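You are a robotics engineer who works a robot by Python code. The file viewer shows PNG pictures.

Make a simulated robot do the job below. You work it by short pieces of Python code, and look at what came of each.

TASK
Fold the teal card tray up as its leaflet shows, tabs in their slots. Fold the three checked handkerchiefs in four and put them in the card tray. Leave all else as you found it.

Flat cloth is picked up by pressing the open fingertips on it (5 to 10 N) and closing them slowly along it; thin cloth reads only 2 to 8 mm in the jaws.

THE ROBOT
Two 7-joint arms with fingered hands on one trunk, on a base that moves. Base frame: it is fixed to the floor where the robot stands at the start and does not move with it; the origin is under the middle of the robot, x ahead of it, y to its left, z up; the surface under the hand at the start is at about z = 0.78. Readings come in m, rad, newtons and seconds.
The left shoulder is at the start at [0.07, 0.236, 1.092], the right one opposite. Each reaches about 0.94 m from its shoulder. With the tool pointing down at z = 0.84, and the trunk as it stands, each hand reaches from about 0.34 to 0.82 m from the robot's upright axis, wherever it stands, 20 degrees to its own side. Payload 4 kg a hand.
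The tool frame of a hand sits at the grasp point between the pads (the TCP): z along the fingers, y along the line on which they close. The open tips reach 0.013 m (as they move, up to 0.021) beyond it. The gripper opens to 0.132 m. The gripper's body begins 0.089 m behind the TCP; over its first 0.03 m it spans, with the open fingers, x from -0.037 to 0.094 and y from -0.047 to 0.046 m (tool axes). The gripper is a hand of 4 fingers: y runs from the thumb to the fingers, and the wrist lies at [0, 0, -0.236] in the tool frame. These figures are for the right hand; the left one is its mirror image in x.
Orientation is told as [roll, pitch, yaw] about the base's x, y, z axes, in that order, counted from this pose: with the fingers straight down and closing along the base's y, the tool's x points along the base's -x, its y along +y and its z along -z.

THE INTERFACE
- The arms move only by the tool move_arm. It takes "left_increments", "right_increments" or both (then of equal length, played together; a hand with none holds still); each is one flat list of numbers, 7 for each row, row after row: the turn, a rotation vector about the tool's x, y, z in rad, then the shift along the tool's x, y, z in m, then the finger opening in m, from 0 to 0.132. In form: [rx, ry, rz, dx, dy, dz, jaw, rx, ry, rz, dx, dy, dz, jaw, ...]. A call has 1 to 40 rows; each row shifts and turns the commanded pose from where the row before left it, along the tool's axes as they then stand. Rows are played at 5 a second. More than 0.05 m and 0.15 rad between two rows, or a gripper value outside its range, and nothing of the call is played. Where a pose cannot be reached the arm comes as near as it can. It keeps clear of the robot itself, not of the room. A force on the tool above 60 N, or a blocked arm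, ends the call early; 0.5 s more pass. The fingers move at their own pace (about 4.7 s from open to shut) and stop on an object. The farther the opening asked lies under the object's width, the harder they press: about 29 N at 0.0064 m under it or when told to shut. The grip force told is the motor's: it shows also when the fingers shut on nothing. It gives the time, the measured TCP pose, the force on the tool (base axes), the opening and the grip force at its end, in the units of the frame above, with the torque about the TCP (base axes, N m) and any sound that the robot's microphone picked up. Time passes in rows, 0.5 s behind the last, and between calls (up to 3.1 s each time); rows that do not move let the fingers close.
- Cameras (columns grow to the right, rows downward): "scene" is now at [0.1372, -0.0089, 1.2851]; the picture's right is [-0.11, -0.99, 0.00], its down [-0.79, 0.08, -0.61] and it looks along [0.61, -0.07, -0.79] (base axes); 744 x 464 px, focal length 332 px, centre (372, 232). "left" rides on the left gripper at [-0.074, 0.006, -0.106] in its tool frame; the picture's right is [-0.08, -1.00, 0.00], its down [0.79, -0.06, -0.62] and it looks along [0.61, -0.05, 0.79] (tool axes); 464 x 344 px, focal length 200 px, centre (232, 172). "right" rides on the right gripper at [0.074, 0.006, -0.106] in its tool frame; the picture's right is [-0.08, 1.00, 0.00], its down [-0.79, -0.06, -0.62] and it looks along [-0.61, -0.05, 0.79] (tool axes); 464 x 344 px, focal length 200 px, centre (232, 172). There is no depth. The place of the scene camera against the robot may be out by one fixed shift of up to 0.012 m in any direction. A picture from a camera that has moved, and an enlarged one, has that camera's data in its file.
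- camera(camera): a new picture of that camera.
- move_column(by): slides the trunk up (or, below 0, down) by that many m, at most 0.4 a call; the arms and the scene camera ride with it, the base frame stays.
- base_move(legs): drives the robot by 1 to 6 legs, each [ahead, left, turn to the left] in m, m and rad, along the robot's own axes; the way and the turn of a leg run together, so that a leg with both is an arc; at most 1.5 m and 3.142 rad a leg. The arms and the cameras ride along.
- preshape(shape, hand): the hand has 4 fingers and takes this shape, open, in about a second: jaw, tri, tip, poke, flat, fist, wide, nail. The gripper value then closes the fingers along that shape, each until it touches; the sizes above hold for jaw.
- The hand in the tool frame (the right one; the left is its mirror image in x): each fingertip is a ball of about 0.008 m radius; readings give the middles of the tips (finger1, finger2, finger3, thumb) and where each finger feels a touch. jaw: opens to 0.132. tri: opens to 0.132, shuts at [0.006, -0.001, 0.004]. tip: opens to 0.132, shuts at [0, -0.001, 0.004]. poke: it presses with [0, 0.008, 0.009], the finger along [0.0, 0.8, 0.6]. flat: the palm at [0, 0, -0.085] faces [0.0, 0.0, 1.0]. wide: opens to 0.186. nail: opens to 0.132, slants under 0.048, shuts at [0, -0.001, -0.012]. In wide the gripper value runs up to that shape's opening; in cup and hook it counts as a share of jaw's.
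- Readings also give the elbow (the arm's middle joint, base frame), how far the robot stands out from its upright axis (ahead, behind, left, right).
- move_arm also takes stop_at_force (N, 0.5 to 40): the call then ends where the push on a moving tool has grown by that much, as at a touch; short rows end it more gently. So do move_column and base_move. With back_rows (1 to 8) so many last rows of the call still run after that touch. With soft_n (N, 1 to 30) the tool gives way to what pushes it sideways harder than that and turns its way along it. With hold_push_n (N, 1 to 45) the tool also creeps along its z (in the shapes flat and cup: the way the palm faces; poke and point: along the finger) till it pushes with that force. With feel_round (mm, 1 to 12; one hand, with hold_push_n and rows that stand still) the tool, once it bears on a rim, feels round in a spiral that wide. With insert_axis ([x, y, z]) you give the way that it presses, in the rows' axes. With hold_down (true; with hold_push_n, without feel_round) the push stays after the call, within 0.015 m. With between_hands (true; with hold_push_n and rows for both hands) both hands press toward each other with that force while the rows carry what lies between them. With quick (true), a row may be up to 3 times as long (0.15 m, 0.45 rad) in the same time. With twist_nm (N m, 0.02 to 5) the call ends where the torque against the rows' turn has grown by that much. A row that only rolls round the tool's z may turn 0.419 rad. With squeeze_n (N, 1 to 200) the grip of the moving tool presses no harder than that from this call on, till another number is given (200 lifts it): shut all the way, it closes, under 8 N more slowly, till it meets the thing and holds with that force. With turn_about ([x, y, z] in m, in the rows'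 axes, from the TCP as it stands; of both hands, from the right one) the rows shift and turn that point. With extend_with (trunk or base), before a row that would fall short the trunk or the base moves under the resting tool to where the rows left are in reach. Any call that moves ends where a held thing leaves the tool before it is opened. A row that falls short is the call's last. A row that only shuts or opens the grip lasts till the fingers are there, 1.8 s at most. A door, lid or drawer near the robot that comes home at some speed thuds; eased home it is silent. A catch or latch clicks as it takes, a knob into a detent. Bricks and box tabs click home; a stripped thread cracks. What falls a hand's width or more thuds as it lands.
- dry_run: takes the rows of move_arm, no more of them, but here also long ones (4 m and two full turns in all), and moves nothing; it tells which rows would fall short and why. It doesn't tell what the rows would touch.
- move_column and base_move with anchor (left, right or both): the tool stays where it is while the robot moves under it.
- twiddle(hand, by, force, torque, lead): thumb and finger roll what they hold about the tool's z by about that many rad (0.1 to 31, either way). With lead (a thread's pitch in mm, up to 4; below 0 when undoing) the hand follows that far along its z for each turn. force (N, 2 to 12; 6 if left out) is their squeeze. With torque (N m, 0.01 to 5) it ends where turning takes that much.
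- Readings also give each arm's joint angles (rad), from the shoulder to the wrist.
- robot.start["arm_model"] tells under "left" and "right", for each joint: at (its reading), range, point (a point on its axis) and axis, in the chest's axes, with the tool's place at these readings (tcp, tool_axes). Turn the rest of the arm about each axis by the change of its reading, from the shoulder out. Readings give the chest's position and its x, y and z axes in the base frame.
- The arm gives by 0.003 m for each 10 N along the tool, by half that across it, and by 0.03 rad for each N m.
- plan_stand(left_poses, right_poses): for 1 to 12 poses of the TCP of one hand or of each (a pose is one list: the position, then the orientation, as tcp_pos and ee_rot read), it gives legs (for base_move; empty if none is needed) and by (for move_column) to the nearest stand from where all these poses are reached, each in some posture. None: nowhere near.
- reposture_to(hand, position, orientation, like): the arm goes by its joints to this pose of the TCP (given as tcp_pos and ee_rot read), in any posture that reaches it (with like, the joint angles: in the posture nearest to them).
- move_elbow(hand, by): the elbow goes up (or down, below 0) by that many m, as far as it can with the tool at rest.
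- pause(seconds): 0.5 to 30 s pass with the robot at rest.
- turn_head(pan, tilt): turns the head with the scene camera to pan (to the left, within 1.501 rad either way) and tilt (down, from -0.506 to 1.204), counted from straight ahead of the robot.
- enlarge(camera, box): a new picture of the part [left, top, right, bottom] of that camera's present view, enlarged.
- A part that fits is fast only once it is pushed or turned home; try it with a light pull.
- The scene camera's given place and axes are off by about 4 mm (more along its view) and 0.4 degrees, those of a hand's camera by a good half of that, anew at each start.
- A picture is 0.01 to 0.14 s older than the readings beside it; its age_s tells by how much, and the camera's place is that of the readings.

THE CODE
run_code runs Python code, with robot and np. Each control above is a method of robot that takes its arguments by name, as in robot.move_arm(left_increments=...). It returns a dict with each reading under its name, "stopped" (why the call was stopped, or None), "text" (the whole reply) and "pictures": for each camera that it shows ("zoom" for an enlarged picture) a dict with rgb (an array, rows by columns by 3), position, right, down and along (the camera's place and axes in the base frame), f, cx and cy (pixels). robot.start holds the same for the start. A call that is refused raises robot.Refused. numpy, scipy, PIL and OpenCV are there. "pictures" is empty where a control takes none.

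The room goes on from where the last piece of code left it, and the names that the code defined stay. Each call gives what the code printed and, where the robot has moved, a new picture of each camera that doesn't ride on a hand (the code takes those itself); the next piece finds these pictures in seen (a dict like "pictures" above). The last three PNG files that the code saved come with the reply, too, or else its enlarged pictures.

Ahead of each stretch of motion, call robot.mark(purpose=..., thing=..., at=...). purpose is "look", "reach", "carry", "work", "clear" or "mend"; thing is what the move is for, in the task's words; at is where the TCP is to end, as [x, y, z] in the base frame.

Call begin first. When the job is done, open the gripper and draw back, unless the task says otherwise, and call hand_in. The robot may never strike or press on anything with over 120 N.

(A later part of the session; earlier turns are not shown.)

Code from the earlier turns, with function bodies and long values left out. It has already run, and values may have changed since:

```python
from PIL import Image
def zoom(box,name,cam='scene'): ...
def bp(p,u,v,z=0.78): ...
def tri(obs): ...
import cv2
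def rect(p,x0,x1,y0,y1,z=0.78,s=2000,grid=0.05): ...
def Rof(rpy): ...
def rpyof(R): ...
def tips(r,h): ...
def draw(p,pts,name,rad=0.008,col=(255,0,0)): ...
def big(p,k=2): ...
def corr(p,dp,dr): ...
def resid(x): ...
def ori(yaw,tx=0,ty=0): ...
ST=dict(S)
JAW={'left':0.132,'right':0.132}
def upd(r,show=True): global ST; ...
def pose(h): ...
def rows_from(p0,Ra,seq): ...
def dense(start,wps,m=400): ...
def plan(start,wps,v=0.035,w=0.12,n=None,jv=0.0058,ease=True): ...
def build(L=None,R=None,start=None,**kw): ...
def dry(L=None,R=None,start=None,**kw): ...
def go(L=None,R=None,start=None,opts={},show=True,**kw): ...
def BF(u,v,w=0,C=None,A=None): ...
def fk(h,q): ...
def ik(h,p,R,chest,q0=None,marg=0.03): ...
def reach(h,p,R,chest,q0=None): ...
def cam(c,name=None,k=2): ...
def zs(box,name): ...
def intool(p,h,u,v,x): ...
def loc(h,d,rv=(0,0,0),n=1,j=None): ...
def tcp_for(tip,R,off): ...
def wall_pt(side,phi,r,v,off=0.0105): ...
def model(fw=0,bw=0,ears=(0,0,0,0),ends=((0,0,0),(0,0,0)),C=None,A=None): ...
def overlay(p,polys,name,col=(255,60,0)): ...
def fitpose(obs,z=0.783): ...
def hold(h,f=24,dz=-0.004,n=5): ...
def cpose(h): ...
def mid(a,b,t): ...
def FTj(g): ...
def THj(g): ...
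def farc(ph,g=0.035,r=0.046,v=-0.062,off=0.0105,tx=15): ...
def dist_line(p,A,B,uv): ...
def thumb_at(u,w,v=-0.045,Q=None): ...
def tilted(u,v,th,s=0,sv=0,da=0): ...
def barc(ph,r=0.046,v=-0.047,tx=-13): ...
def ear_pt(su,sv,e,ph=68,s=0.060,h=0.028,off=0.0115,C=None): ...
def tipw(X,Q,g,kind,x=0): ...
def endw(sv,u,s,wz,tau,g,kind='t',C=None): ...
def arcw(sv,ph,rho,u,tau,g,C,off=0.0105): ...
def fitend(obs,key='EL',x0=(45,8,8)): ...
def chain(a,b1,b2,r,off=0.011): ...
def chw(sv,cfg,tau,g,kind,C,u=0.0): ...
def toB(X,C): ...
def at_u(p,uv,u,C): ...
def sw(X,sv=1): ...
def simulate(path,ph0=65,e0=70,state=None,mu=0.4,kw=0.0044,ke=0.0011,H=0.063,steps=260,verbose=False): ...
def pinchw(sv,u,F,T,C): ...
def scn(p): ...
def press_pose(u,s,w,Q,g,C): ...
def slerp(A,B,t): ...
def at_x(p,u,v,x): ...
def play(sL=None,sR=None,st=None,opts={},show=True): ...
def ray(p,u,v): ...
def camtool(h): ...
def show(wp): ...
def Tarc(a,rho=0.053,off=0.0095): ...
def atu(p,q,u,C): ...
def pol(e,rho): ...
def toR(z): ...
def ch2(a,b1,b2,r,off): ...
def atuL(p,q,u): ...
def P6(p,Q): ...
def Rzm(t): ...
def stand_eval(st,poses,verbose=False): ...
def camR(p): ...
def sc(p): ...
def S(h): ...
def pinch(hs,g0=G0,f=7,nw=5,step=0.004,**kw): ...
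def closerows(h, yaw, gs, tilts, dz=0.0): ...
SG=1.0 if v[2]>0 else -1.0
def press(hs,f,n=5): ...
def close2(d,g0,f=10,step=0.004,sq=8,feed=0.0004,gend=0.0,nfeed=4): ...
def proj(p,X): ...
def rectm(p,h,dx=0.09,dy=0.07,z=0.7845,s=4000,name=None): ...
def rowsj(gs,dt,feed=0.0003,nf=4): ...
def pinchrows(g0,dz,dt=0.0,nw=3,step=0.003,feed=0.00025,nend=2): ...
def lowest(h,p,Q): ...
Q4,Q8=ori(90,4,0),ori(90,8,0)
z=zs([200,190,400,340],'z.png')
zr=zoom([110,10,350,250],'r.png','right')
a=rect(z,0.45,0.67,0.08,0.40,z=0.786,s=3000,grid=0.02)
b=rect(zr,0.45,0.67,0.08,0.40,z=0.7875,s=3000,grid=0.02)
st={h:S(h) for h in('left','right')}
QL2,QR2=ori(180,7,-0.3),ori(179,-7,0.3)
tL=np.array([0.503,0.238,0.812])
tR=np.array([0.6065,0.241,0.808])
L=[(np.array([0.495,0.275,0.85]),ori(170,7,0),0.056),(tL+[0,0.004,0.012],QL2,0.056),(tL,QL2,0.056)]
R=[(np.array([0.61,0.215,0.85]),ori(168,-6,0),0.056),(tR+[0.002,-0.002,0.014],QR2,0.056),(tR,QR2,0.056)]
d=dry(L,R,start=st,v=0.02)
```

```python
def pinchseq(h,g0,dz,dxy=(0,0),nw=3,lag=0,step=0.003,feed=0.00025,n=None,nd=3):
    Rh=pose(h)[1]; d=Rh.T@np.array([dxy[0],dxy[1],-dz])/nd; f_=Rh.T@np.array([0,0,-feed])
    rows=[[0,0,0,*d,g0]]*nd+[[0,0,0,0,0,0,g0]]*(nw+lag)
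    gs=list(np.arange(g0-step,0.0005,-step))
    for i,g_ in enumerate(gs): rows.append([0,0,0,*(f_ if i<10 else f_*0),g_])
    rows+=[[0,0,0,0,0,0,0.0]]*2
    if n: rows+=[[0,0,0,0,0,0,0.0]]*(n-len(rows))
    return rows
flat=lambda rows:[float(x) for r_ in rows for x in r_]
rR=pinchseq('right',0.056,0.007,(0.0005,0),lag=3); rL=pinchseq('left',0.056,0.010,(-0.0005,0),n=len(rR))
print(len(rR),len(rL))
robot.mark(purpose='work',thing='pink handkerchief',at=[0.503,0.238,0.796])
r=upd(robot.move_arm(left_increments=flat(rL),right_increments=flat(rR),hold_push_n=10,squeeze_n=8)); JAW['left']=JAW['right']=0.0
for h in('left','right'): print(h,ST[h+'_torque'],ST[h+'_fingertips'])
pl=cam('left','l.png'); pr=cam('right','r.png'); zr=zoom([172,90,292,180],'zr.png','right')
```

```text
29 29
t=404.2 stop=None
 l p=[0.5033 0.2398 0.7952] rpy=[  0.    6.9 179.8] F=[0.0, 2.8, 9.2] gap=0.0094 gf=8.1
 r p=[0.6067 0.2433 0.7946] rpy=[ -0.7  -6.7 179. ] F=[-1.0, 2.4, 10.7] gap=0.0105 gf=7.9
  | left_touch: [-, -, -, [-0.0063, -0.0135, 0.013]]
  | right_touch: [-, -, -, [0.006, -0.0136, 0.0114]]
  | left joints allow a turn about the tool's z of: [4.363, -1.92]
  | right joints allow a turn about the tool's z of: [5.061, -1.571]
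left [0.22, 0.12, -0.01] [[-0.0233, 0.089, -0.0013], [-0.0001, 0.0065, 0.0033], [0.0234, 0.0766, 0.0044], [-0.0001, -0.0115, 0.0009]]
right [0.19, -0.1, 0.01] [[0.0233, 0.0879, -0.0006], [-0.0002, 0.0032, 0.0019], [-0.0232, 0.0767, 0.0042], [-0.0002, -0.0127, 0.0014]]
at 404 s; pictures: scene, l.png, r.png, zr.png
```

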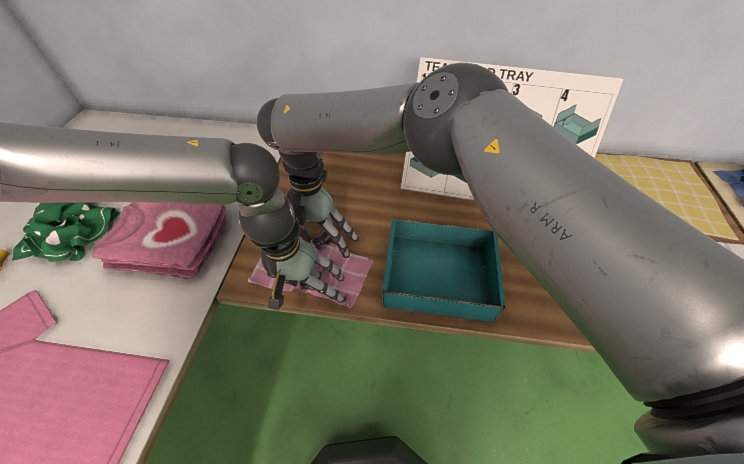

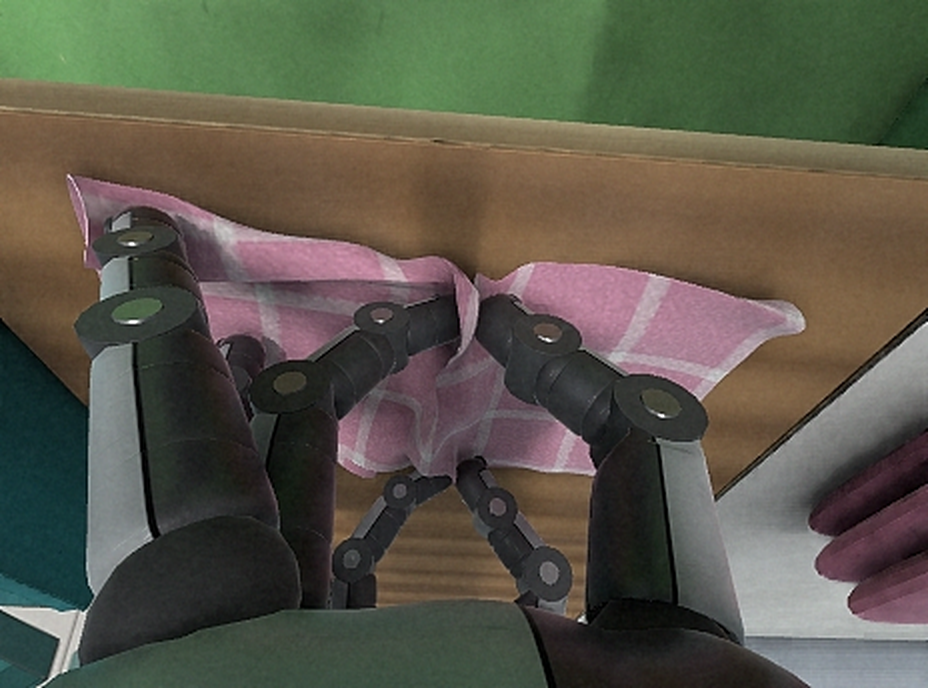

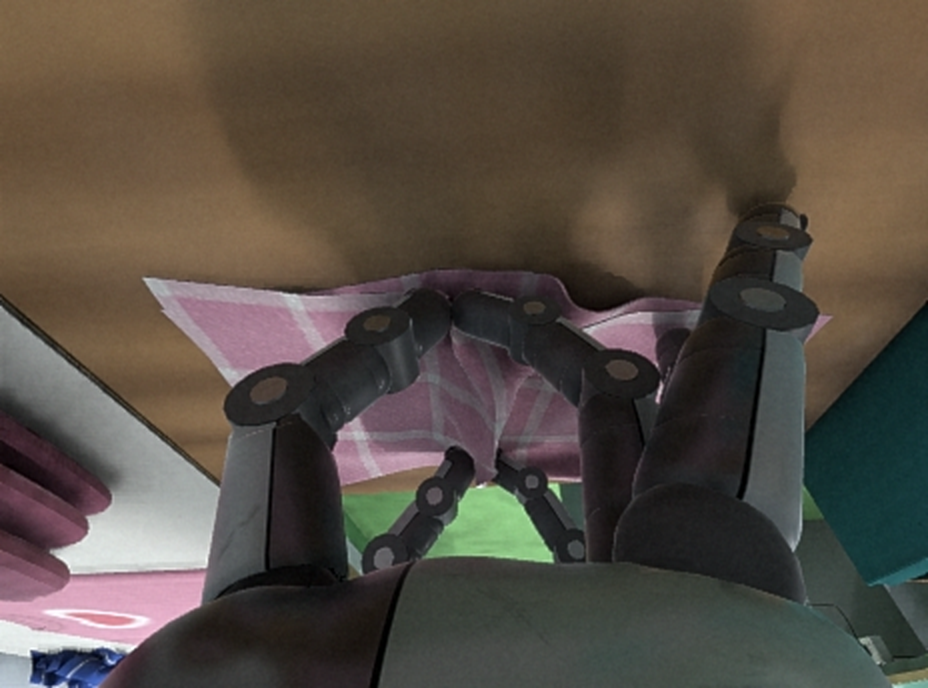

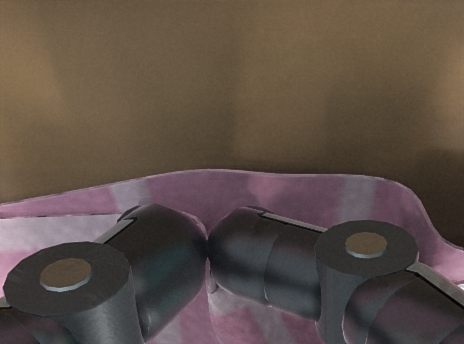

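```python
zr=zoom([120,100,360,270],'zr.png','right')
zl=zoom([120,100,360,270],'zl.png','left')
Image.fromarray(np.vstack([rect(zr,0.50,0.64,0.10,0.38,z=0.786,s=3500,grid=0.02),rect(zl,0.47,0.63,0.10,0.38,z=0.786,s=3500,grid=0.02)])).save('rect.png')
Image.fromarray(cv2.resize(zr['rgb'],None,fx=2.2,fy=2.2,interpolation=cv2.INTER_CUBIC)).save('zr.png')
Image.fromarray(cv2.resize(zl['rgb'],None,fx=2.2,fy=2.2,interpolation=cv2.INTER_CUBIC)).save('zl.png')
```

```text
at 404 s; pictures: rect.png, zr.png, zl.png
```

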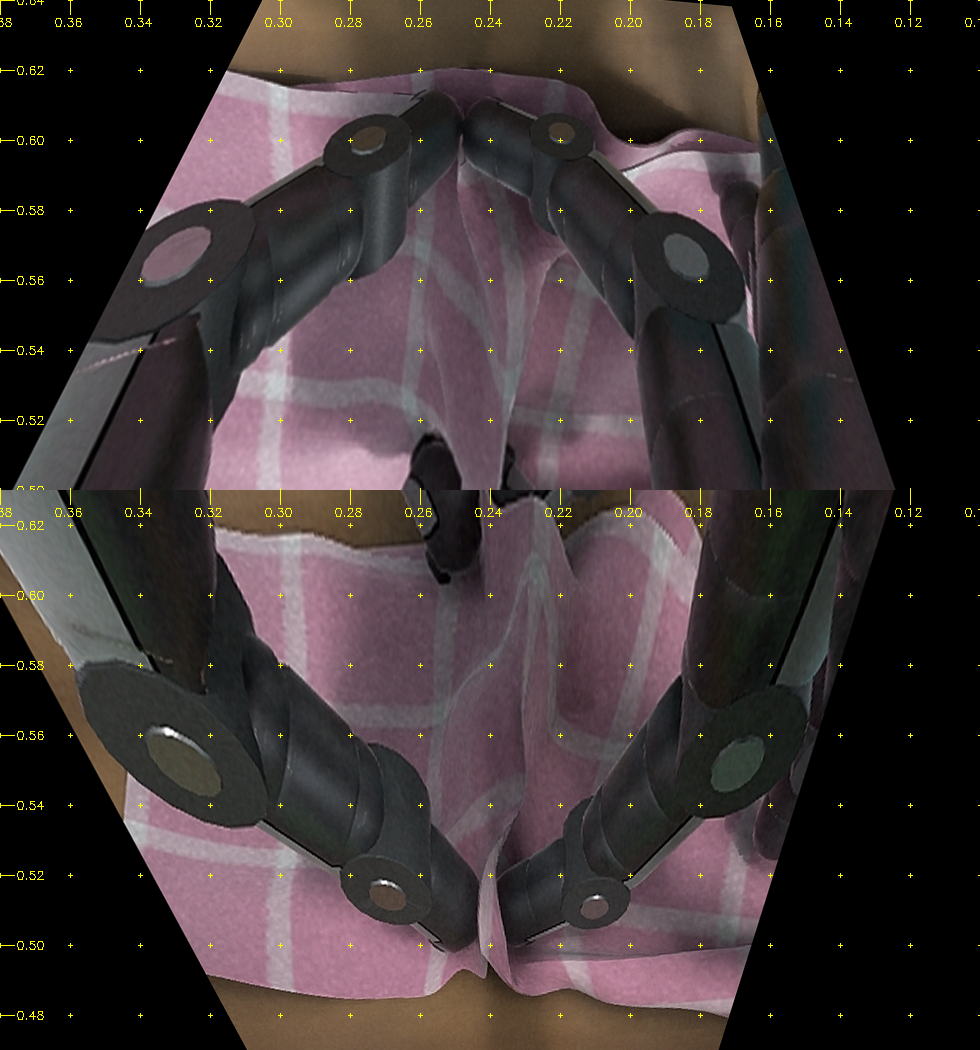

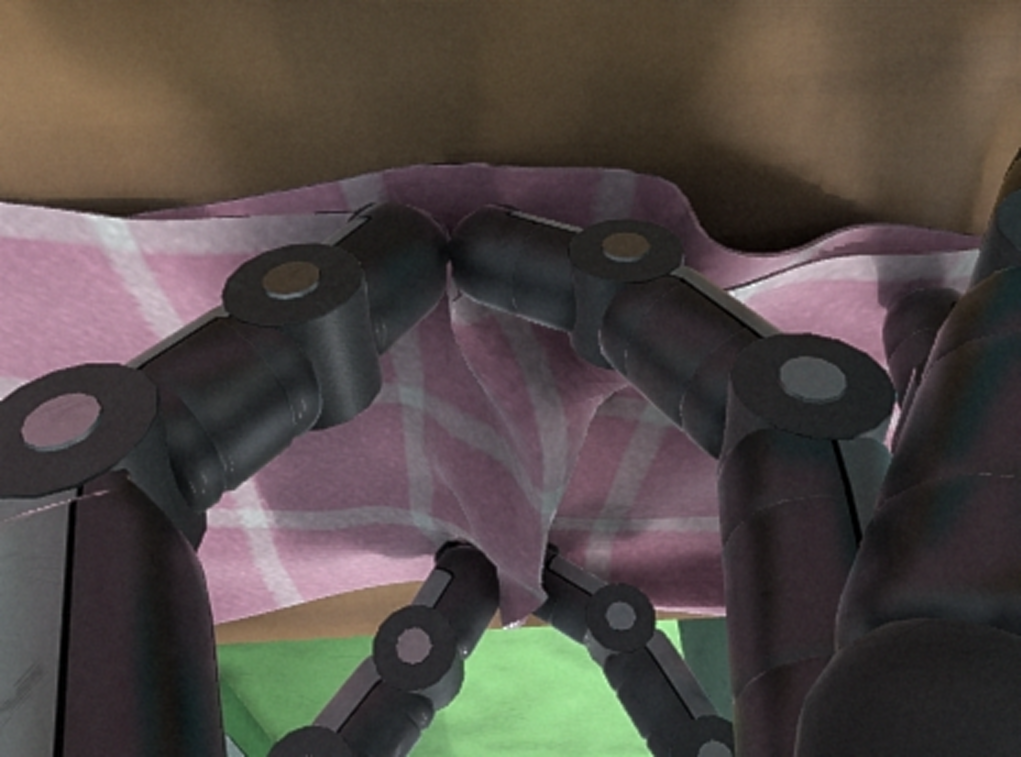

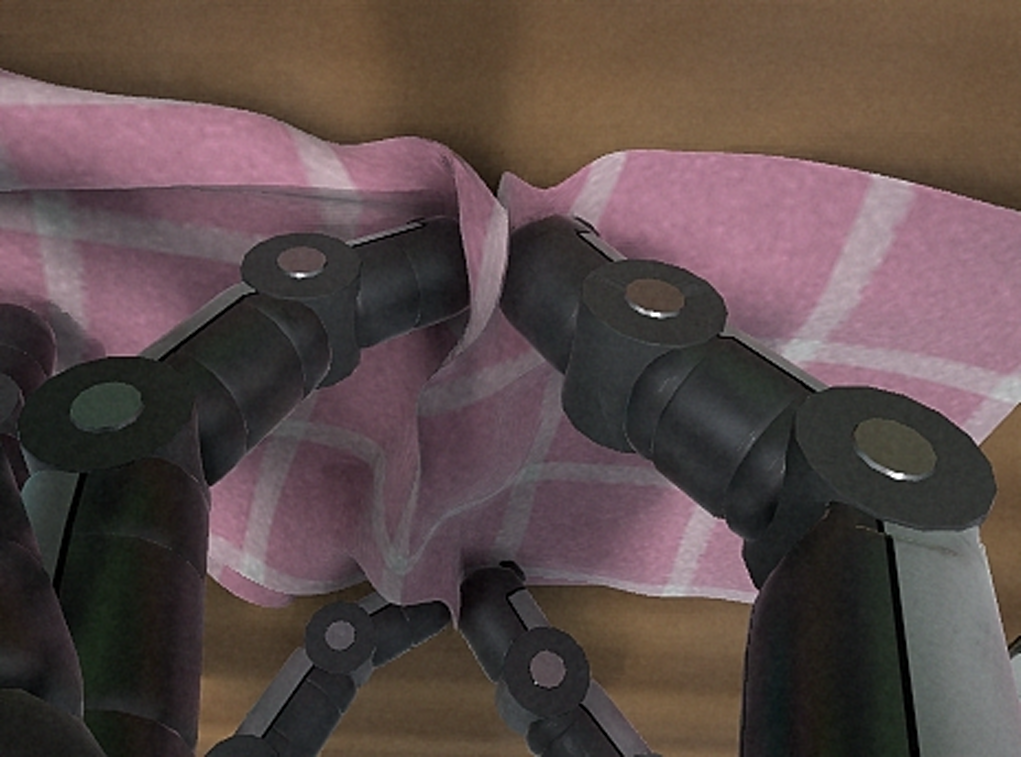

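```python
st={h:S(h) for h in('left','right')}
robot.mark(purpose='mend',thing='pink handkerchief',at=[0.612,0.238,0.82])
R=[(st['right'][0]+[0,0,0.008],QR2,0.008),(np.array([0.612,0.241,0.815]),QR2,0.028),(np.array([0.616,0.238,0.826]),QR2,0.066)]
L=[(st['left'][0]+[0,0,0.006],QL2,0.0),(np.array([0.503,0.240,0.835]),QL2,0.0)]
r=go(L,R,start=st,v=0.012)
pl=cam('left','l.png'); pr=cam('right','r.png')
zr=zoom([120,80,360,250],'zr.png','right'); Image.fromarray(cv2.resize(zr['rgb'],None,fx=2.2,fy=2.2,interpolation=cv2.INTER_CUBIC)).save('zr.png')
```

```text
t=407.4 stop=None
 l p=[0.5025 0.2386 0.8354] rpy=[  0.4   6.8 179.9] F=[0.6, -0.2, 0.2] gap=0.0064 gf=3.1
 r p=[0.6158 0.2362 0.8252] rpy=[  0.1  -7.3 179. ] F=[-0.5, 0.1, -0.3] gap=0.0566 gf=0.0
  | left joints allow a turn about the tool's z of: [4.363, -1.745]
  | right joints allow a turn about the tool's z of: [5.061, -1.571]
at 407 s; pictures: scene, l.png, r.png, zr.png
```

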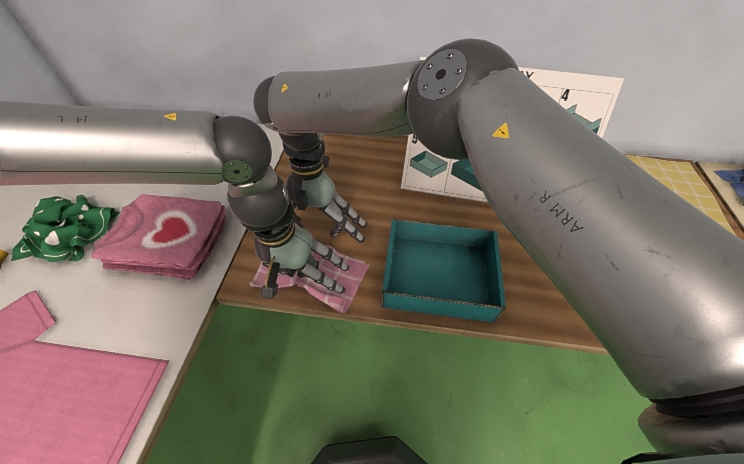

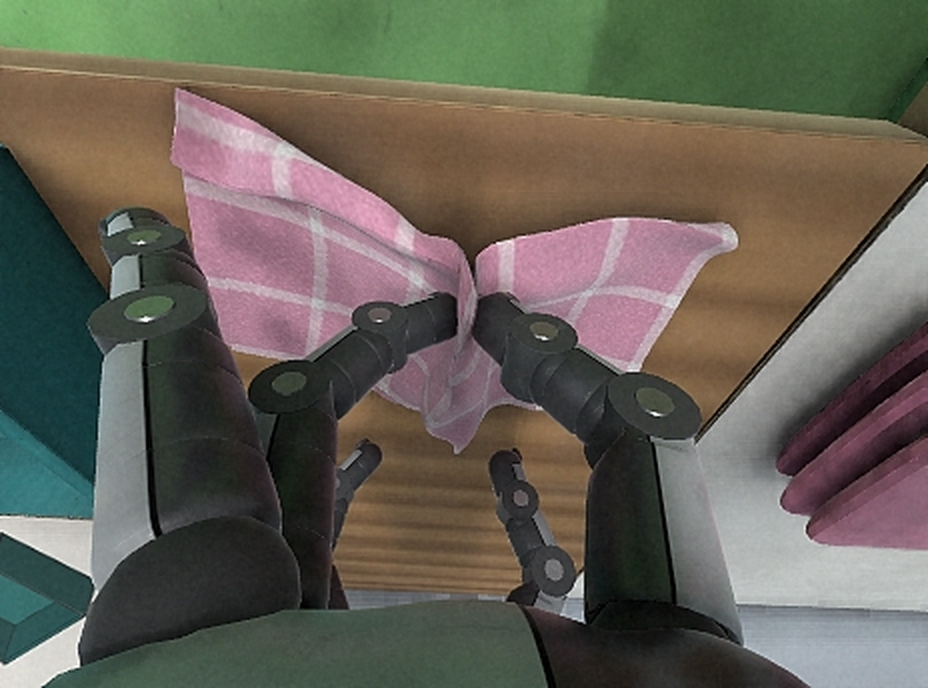

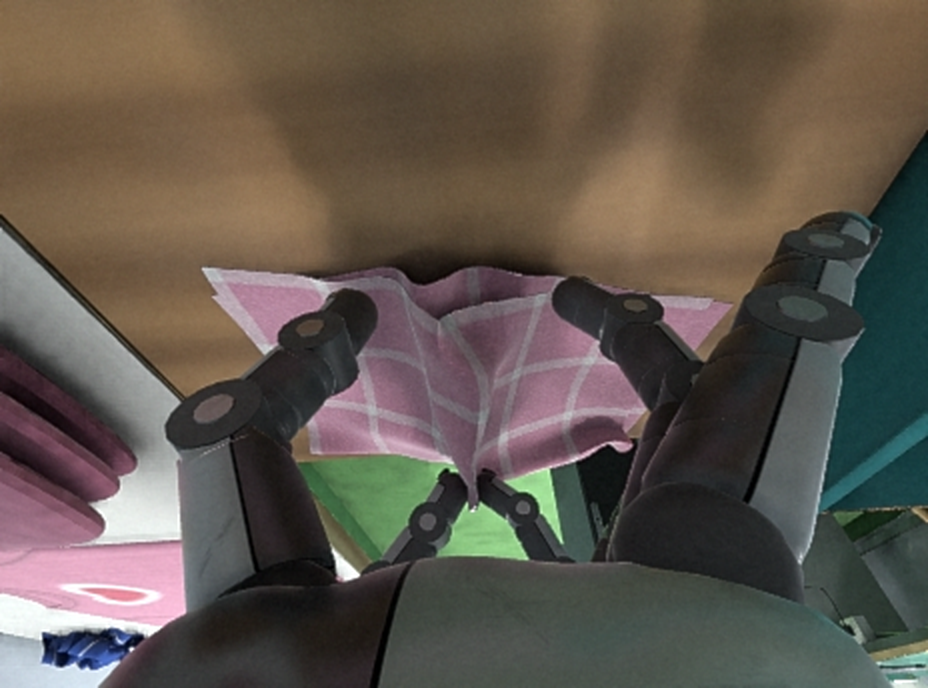

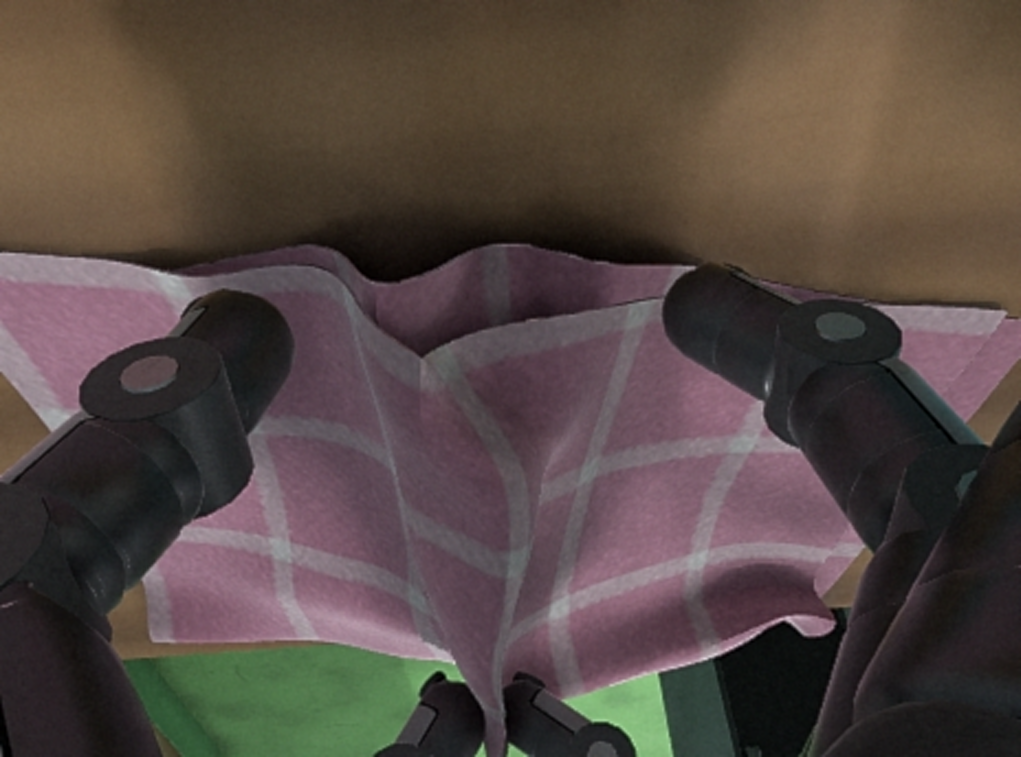

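```python
zl=zoom([150,130,330,260],'zl.png','left'); Image.fromarray(cv2.resize(zl['rgb'],None,fx=2.2,fy=2.2,interpolation=cv2.INTER_CUBIC)).save('zl.png')
a=rect(zr,0.48,0.66,0.10,0.38,z=0.786,s=3500,grid=0.02)
Image.fromarray(a).save('rect.png')
z=zs([230,220,390,330],'z.png')
print(tips(ST,'right'),tips(ST,'left'),zr['position'],zl['position'])
```

```text
[[0.6379 0.136  0.8322]
 [0.6142 0.1989 0.8203]
 [0.5926 0.1333 0.8406]
 [0.6156 0.2737 0.821 ]] [[0.4796 0.1482 0.8356]
 [0.5031 0.2308 0.8316]
 [0.5245 0.1505 0.8395]
 [0.5033 0.2495 0.8322]] [0.702  0.229  0.9216] [0.4168 0.2323 0.9315]
at 407 s; pictures: zl.png, rect.png, z.png
```

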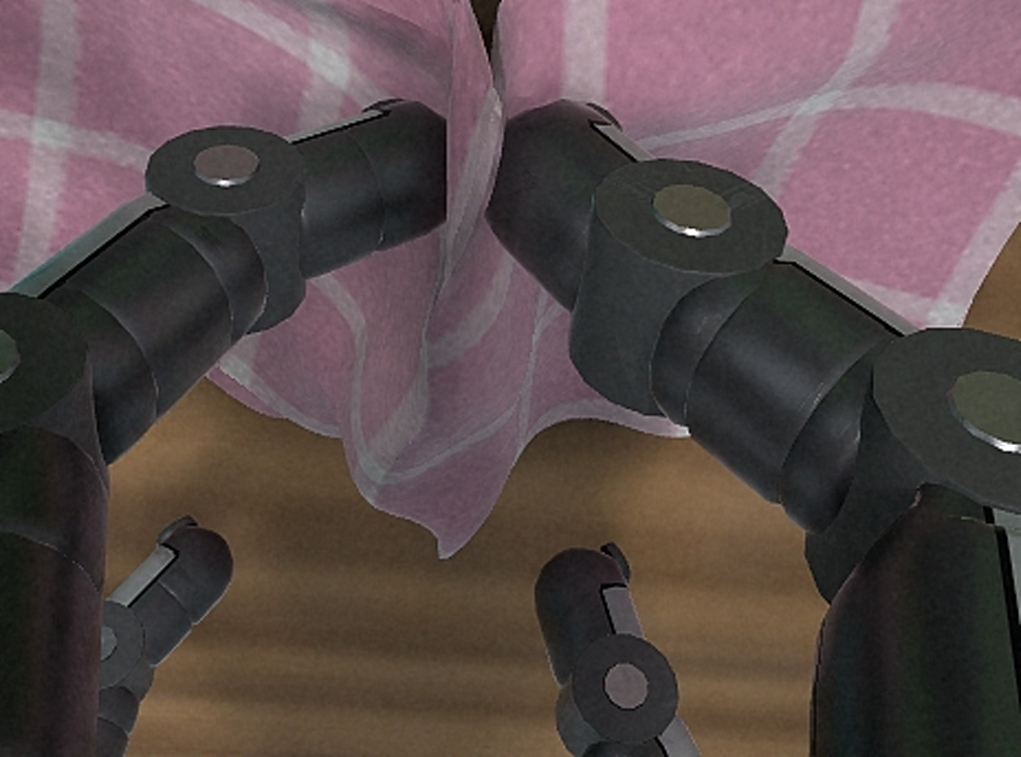

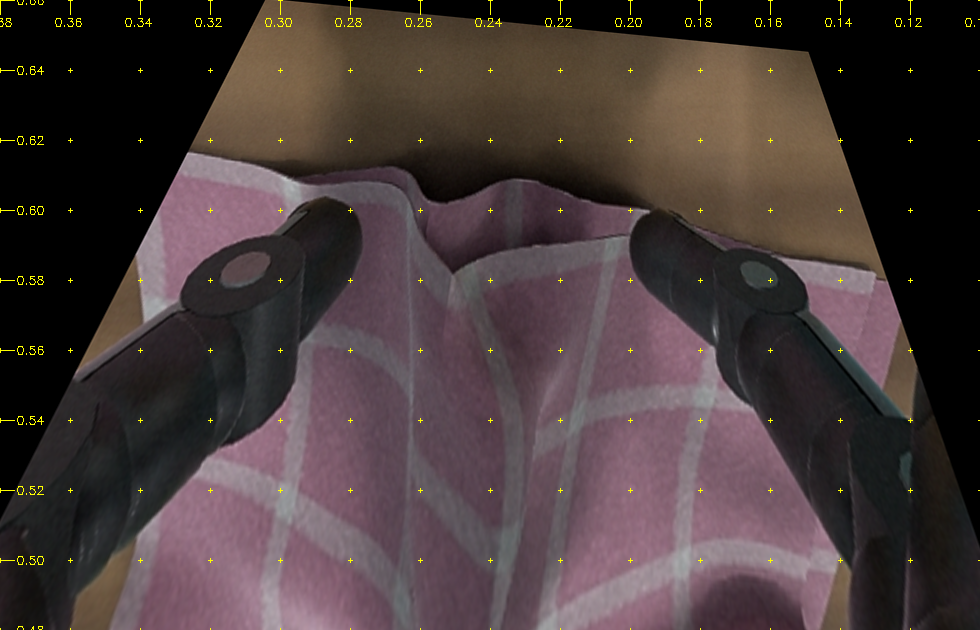

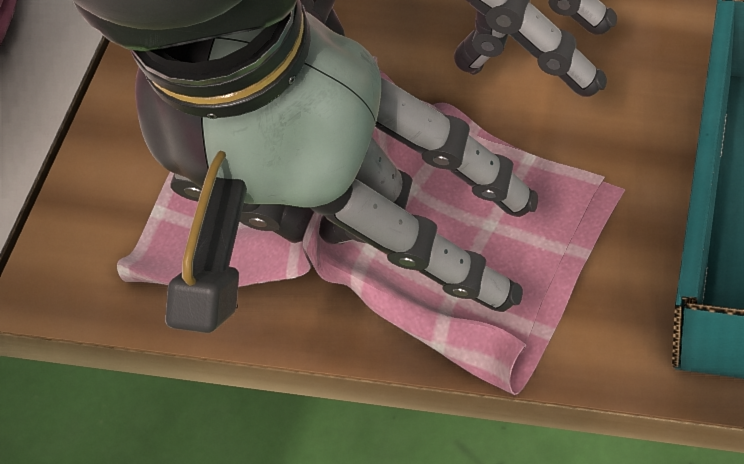

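```python
k=2.2
for nm,a,b in [('topapex-white',(425,357),(378,497)),('topapex-tip',(425,357),(442,556)),('botruck-tip',(378,283),(442,556)),('botruck-white',(378,283),(378,497)),('L2top',(340,285),(520,440)),('L4top',(637,305),(340,435))]:
    X,res=tri([(zr,a[0]/k,a[1]/k),(zl,b[0]/k,b[1]/k)]); print(nm,X.round(4),np.round(res,4))
zr2=zoom([190,115,290,190],'zr.png','right'); Image.fromarray(cv2.resize(zr2['rgb'],None,fx=2.2,fy=2.2,interpolation=cv2.INTER_CUBIC)).save('zr.png')
zl2=zoom([195,185,265,237],'zl.png','left'); Image.fromarray(cv2.resize(zl2['rgb'],None,fx=2.2,fy=2.2,interpolation=cv2.INTER_CUBIC)).save('zl.png')
```

```text
topapex-white [0.6053 0.2368 0.8123] [0.0091 0.0091]
topapex-tip [0.6118 0.2428 0.8195] [0.002 0.002]
botruck-tip [0.623  0.246  0.8137] [0.0048 0.0048]
botruck-white [0.6169 0.2399 0.806 ] [0.0125 0.0125]
L2top [0.6089 0.2589 0.7941] [0.003 0.003]
L4top [0.6032 0.2137 0.7996] [0.0058 0.0058]
at 407 s; pictures: zr.png, zl.png
```

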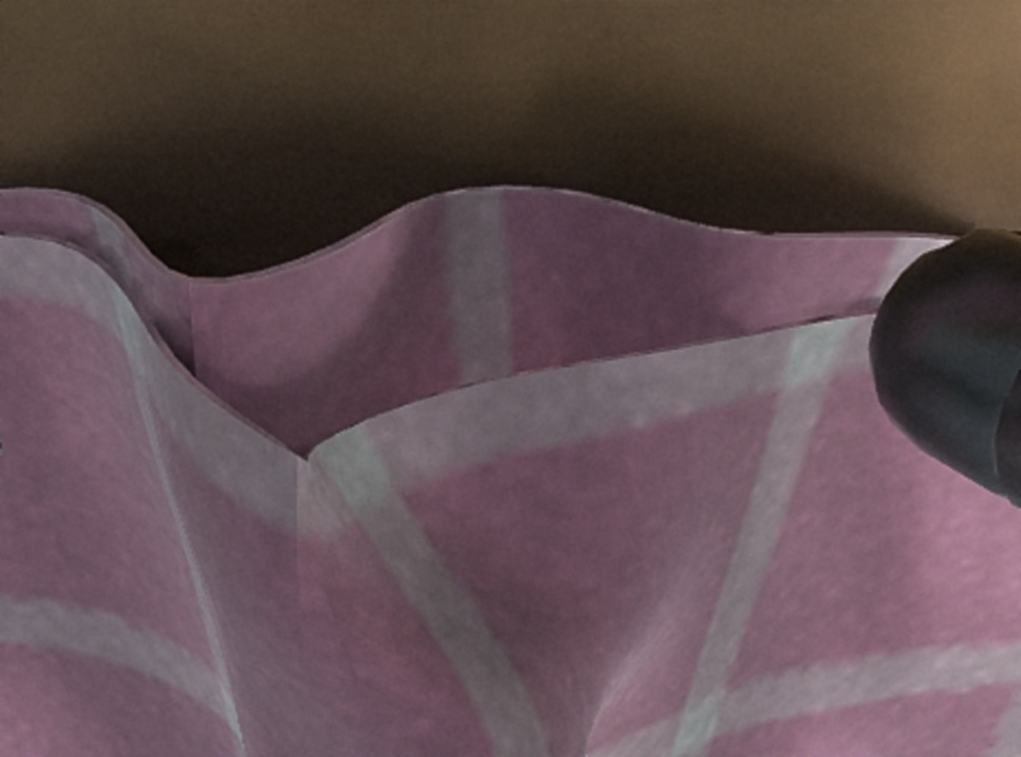

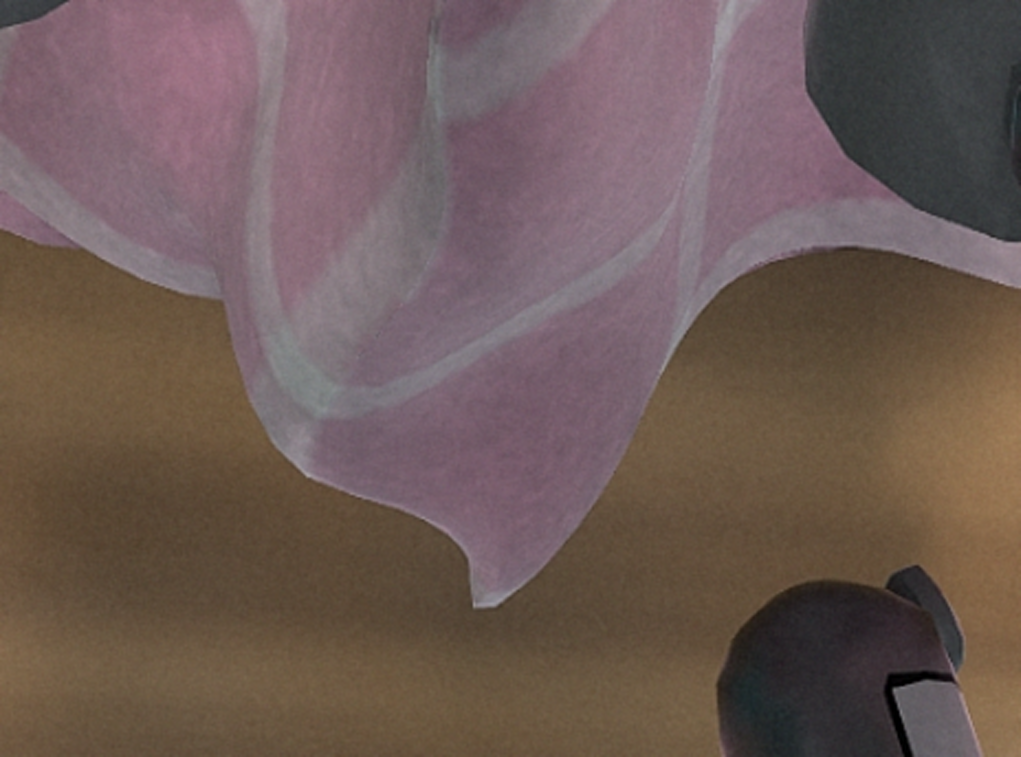

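```python
st={h:S(h) for h in('left','right')}
st['right']=(st['right'][0],st['right'][1],0.056)
QR3=ori(175,-12,1.0)
tR=np.array([0.594,0.2375,0.806])
R=[(np.array([0.606,0.2375,0.812]),ori(177,-10,0.8),0.056),(tR,QR3,0.054)]
L=[(np.array([0.5025,0.2386,0.828]),ori(180,9,-0.3),0.0)]
d=dry(L,R+[(tR-[0,0,0.01],QR3,0.054)],start=st,v=0.012)
if 'every row' in d['text']:
    robot.mark(purpose='reach',thing='pink handkerchief',at=[0.594,0.2375,0.797])
    r=go(L,R,start=st,v=0.012)
    pl=cam('left','l.png'); pr=cam('right','r.png')
    Image.fromarray(rectm(pr,'right',0.05,0.12,z=0.786,s=4000)).save('rect.png')
```

```text
6 rows: every row is in reach
left fingertips at the last pose, as now bent (base frame): [[0.48, 0.149, 0.827], [0.503, 0.231, 0.824], [0.526, 0.151, 0.833], [0.503, 0.25, 0.825]]
right fingertips at the last pose, as now bent (base frame): [[0.609, 0.136, 0.801], [0.589, 0.199, 0.79], [0.565, 0.136, 0.812], [0.596, 0.277, 0.792]]
t=408.8 stop=None
 l p=[0.5024 0.2387 0.8282] rpy=[   0.3    8.9 -179.7] F=[0.3, -0.2, 0.1] gap=0.0064 gf=3.6
 r p=[0.594  0.2371 0.8057] rpy=[  0.1 -11.8 175.3] F=[-0.3, 0.2, -0.1] gap=0.0546 gf=0.0
  | left joints allow a turn about the tool's z of: [4.363, -1.745]
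  | right joints allow a turn about the tool's z of: [4.887, -1.745]
at 409 s; pictures: scene, l.png, r.png, rect.png
```

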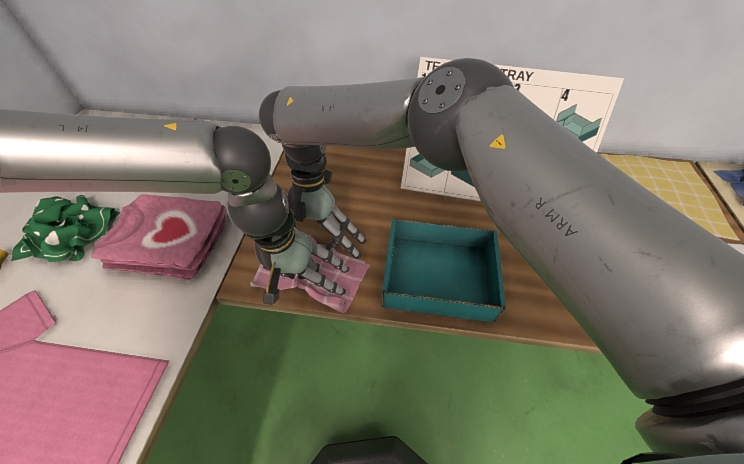

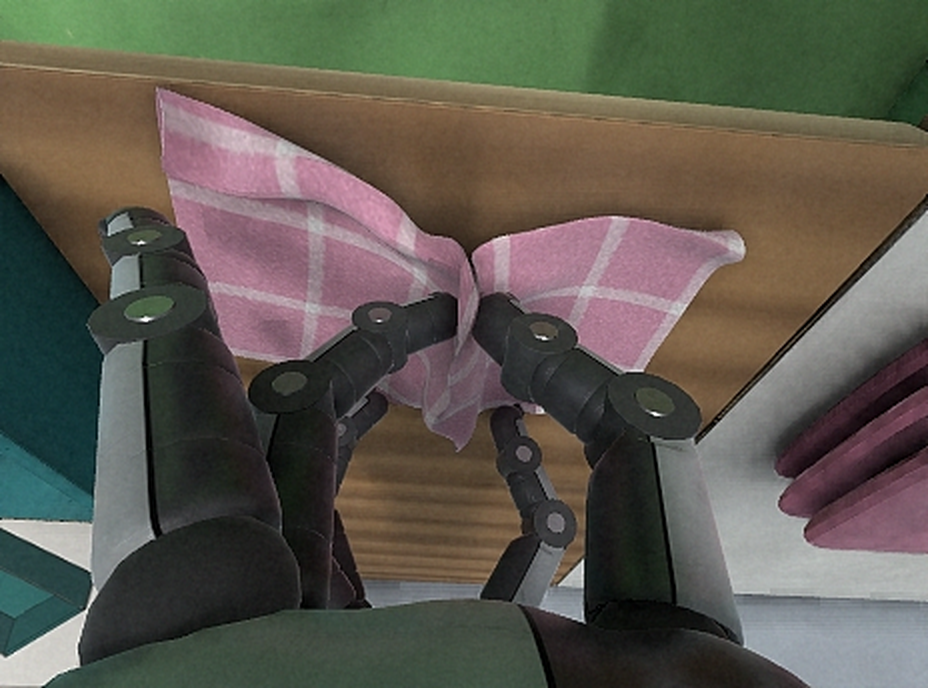

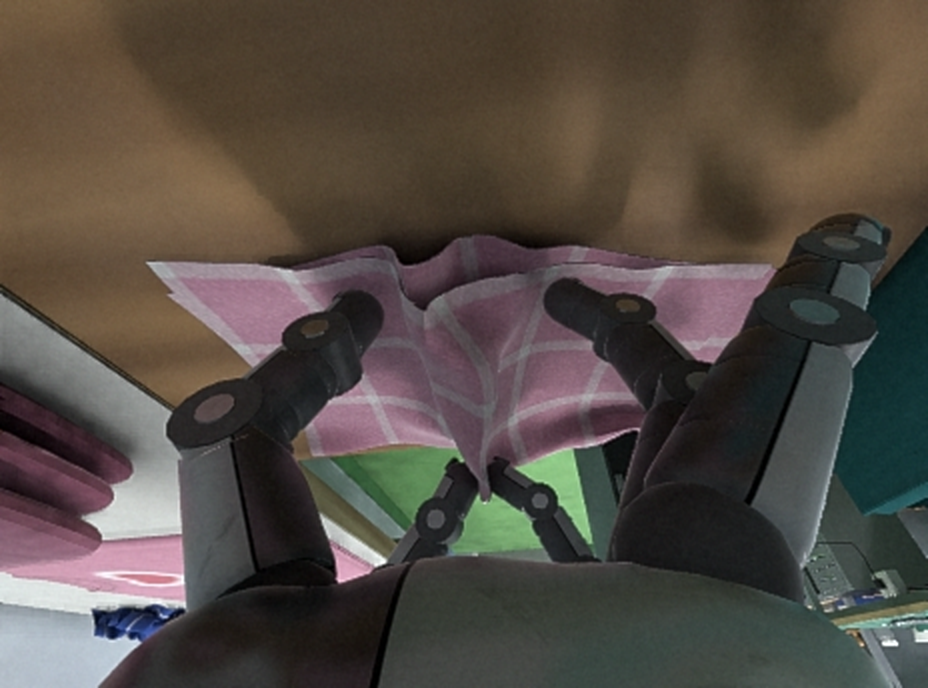

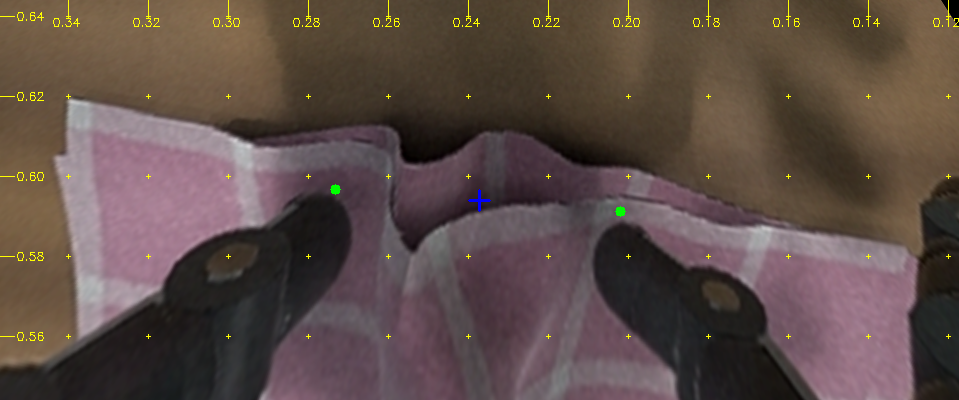

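```python
rR=pinchseq('right',0.054,0.006,(-0.002,0),nw=2)
for i in range(6,14): rR[i][0]=np.radians(-1.2/8)*SG
robot.mark(purpose='work',thing='pink handkerchief',at=[0.592,0.2375,0.796])
r=upd(robot.move_arm(right_increments=flat(rR),hold_push_n=7,squeeze_n=8)); JAW['right']=0.0
print(ST['right_torque'],ST['right_fingertips'])
pl=cam('left','l.png'); pr=cam('right','r.png')
zr=zoom([170,100,290,190],'zr.png','right'); Image.fromarray(cv2.resize(zr['rgb'],None,fx=2.2,fy=2.2,interpolation=cv2.INTER_CUBIC)).save('zr.png')
```

```text
t=414.0 stop=None
 l p=[0.5022 0.2388 0.8284] rpy=[   0.2    8.9 -179.7] F=[0.5, -0.2, 0.2] gap=0.0064 gf=3.7
 r p=[0.5916 0.238  0.7953] rpy=[ -1.5 -11.9 175.3] F=[-0.1, 1.8, 7.7] gap=0.0118 gf=7.8
  | right_touch: [-, -, -, [0.0057, -0.0139, 0.0128]]
  | right joints allow a turn about the tool's z of: [4.887, -1.745]
[0.13, -0.03, -0.01] [[0.023, 0.0888, -0.0012], [0.0, 0.0057, 0.0021], [-0.0235, 0.0842, 0.0019], [0.0, -0.0137, 0.0018]]
at 414 s; pictures: scene, l.png, r.png, zr.png
```

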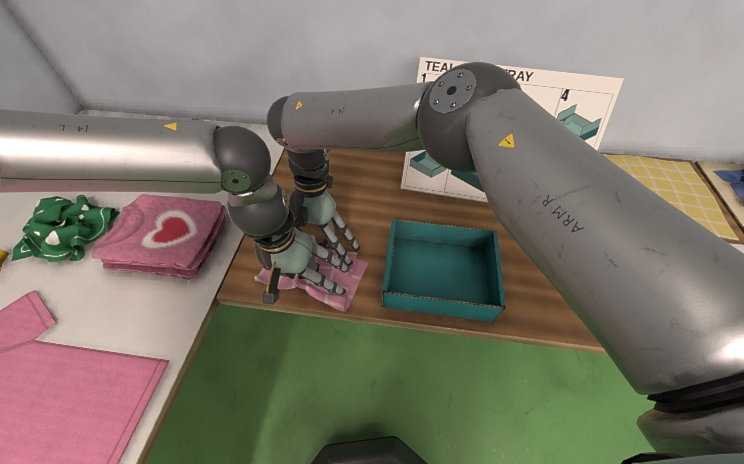

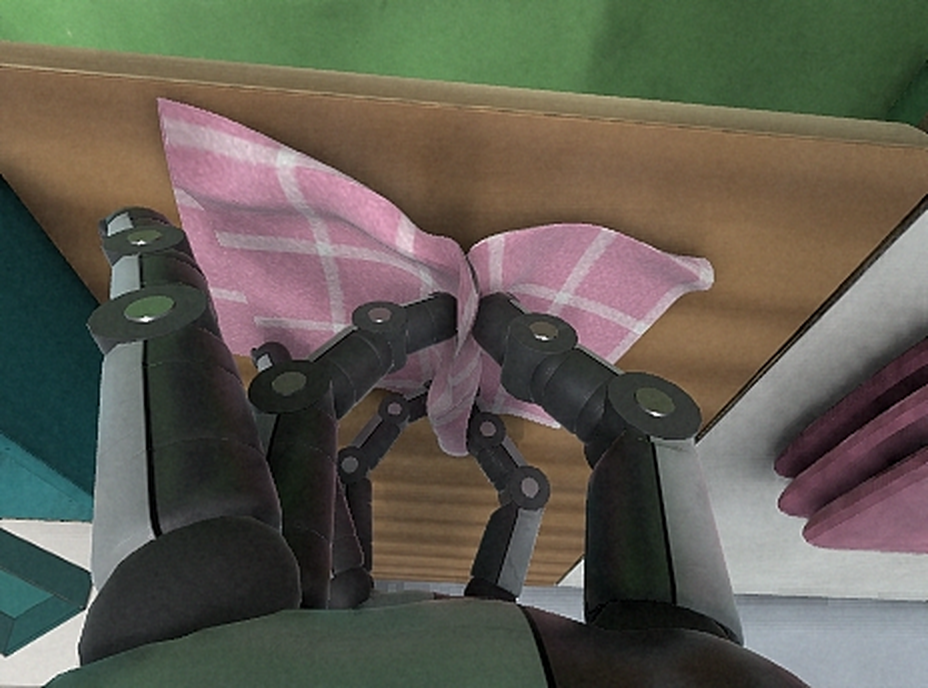

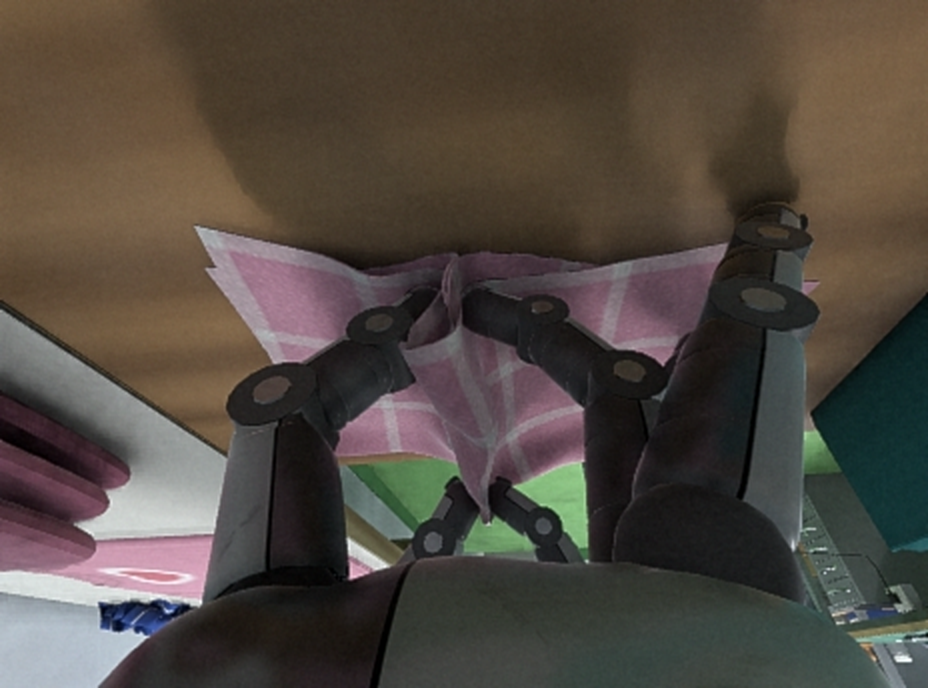

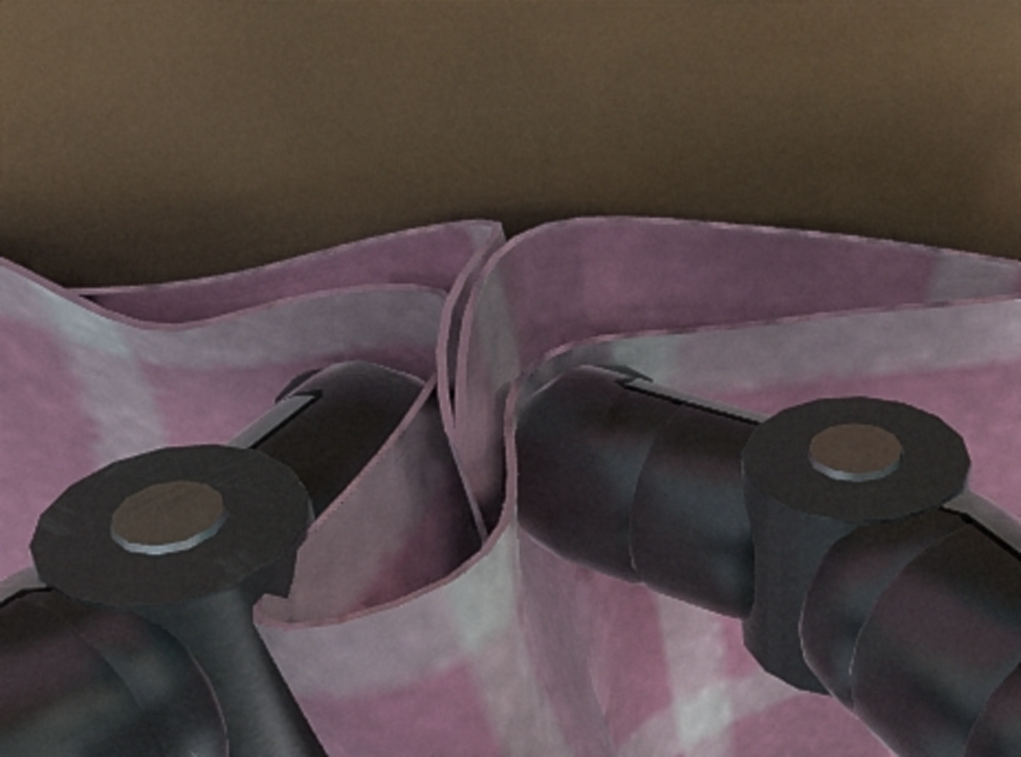

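```python
st={h:S(h) for h in('left','right')}
QL4,QR4=ori(180,9,0),ori(180,-11,0)
L=[(np.array([0.502,0.239,0.85]),QL4,0.0),(np.array([0.507,0.237,0.90]),QL4,0.0),(np.array([0.512,0.232,0.955]),QL4,0.0)]
R=[(np.array([0.594,0.238,0.835]),ori(177,-11.5,1),0.0),(np.array([0.602,0.237,0.892]),QR4,0.0),(np.array([0.607,0.232,0.947]),QR4,0.0)]
d=dry(L,R,start=st,v=0.014)
if 'every row' in d['text']:
    robot.mark(purpose='carry',thing='pink handkerchief',at=[0.515,-0.01,0.84])
    r=go(L,R,start=st,v=0.014)
    pl=cam('left','l.png'); pr=cam('right','r.png'); z=zs([200,160,400,330],'z.png')
```

```text
14 rows: every row is in reach
left fingertips at the last pose, as now bent (base frame): [[0.489, 0.142, 0.953], [0.513, 0.224, 0.951], [0.535, 0.144, 0.959], [0.513, 0.243, 0.952]]
right fingertips at the last pose, as now bent (base frame): [[0.629, 0.144, 0.943], [0.606, 0.226, 0.945], [0.583, 0.148, 0.949], [0.606, 0.245, 0.945]]
t=418.0 stop=None
 l p=[0.5124 0.2317 0.955 ] rpy=[ -0.2   8.8 179.7] F=[0.3, -0.1, 0.1] gap=0.0065 gf=3.7
 r p=[0.6066 0.2315 0.9464] rpy=[  0.2 -11.2 179.9] F=[0.0, 0.4, -0.6] gap=0.0067 gf=3.1
  | left joints allow a turn about the tool's z of: [4.538, -1.745]
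  | right joints allow a turn about the tool's z of: [4.887, -1.745]
at 418 s; pictures: scene, l.png, r.png, z.png
```

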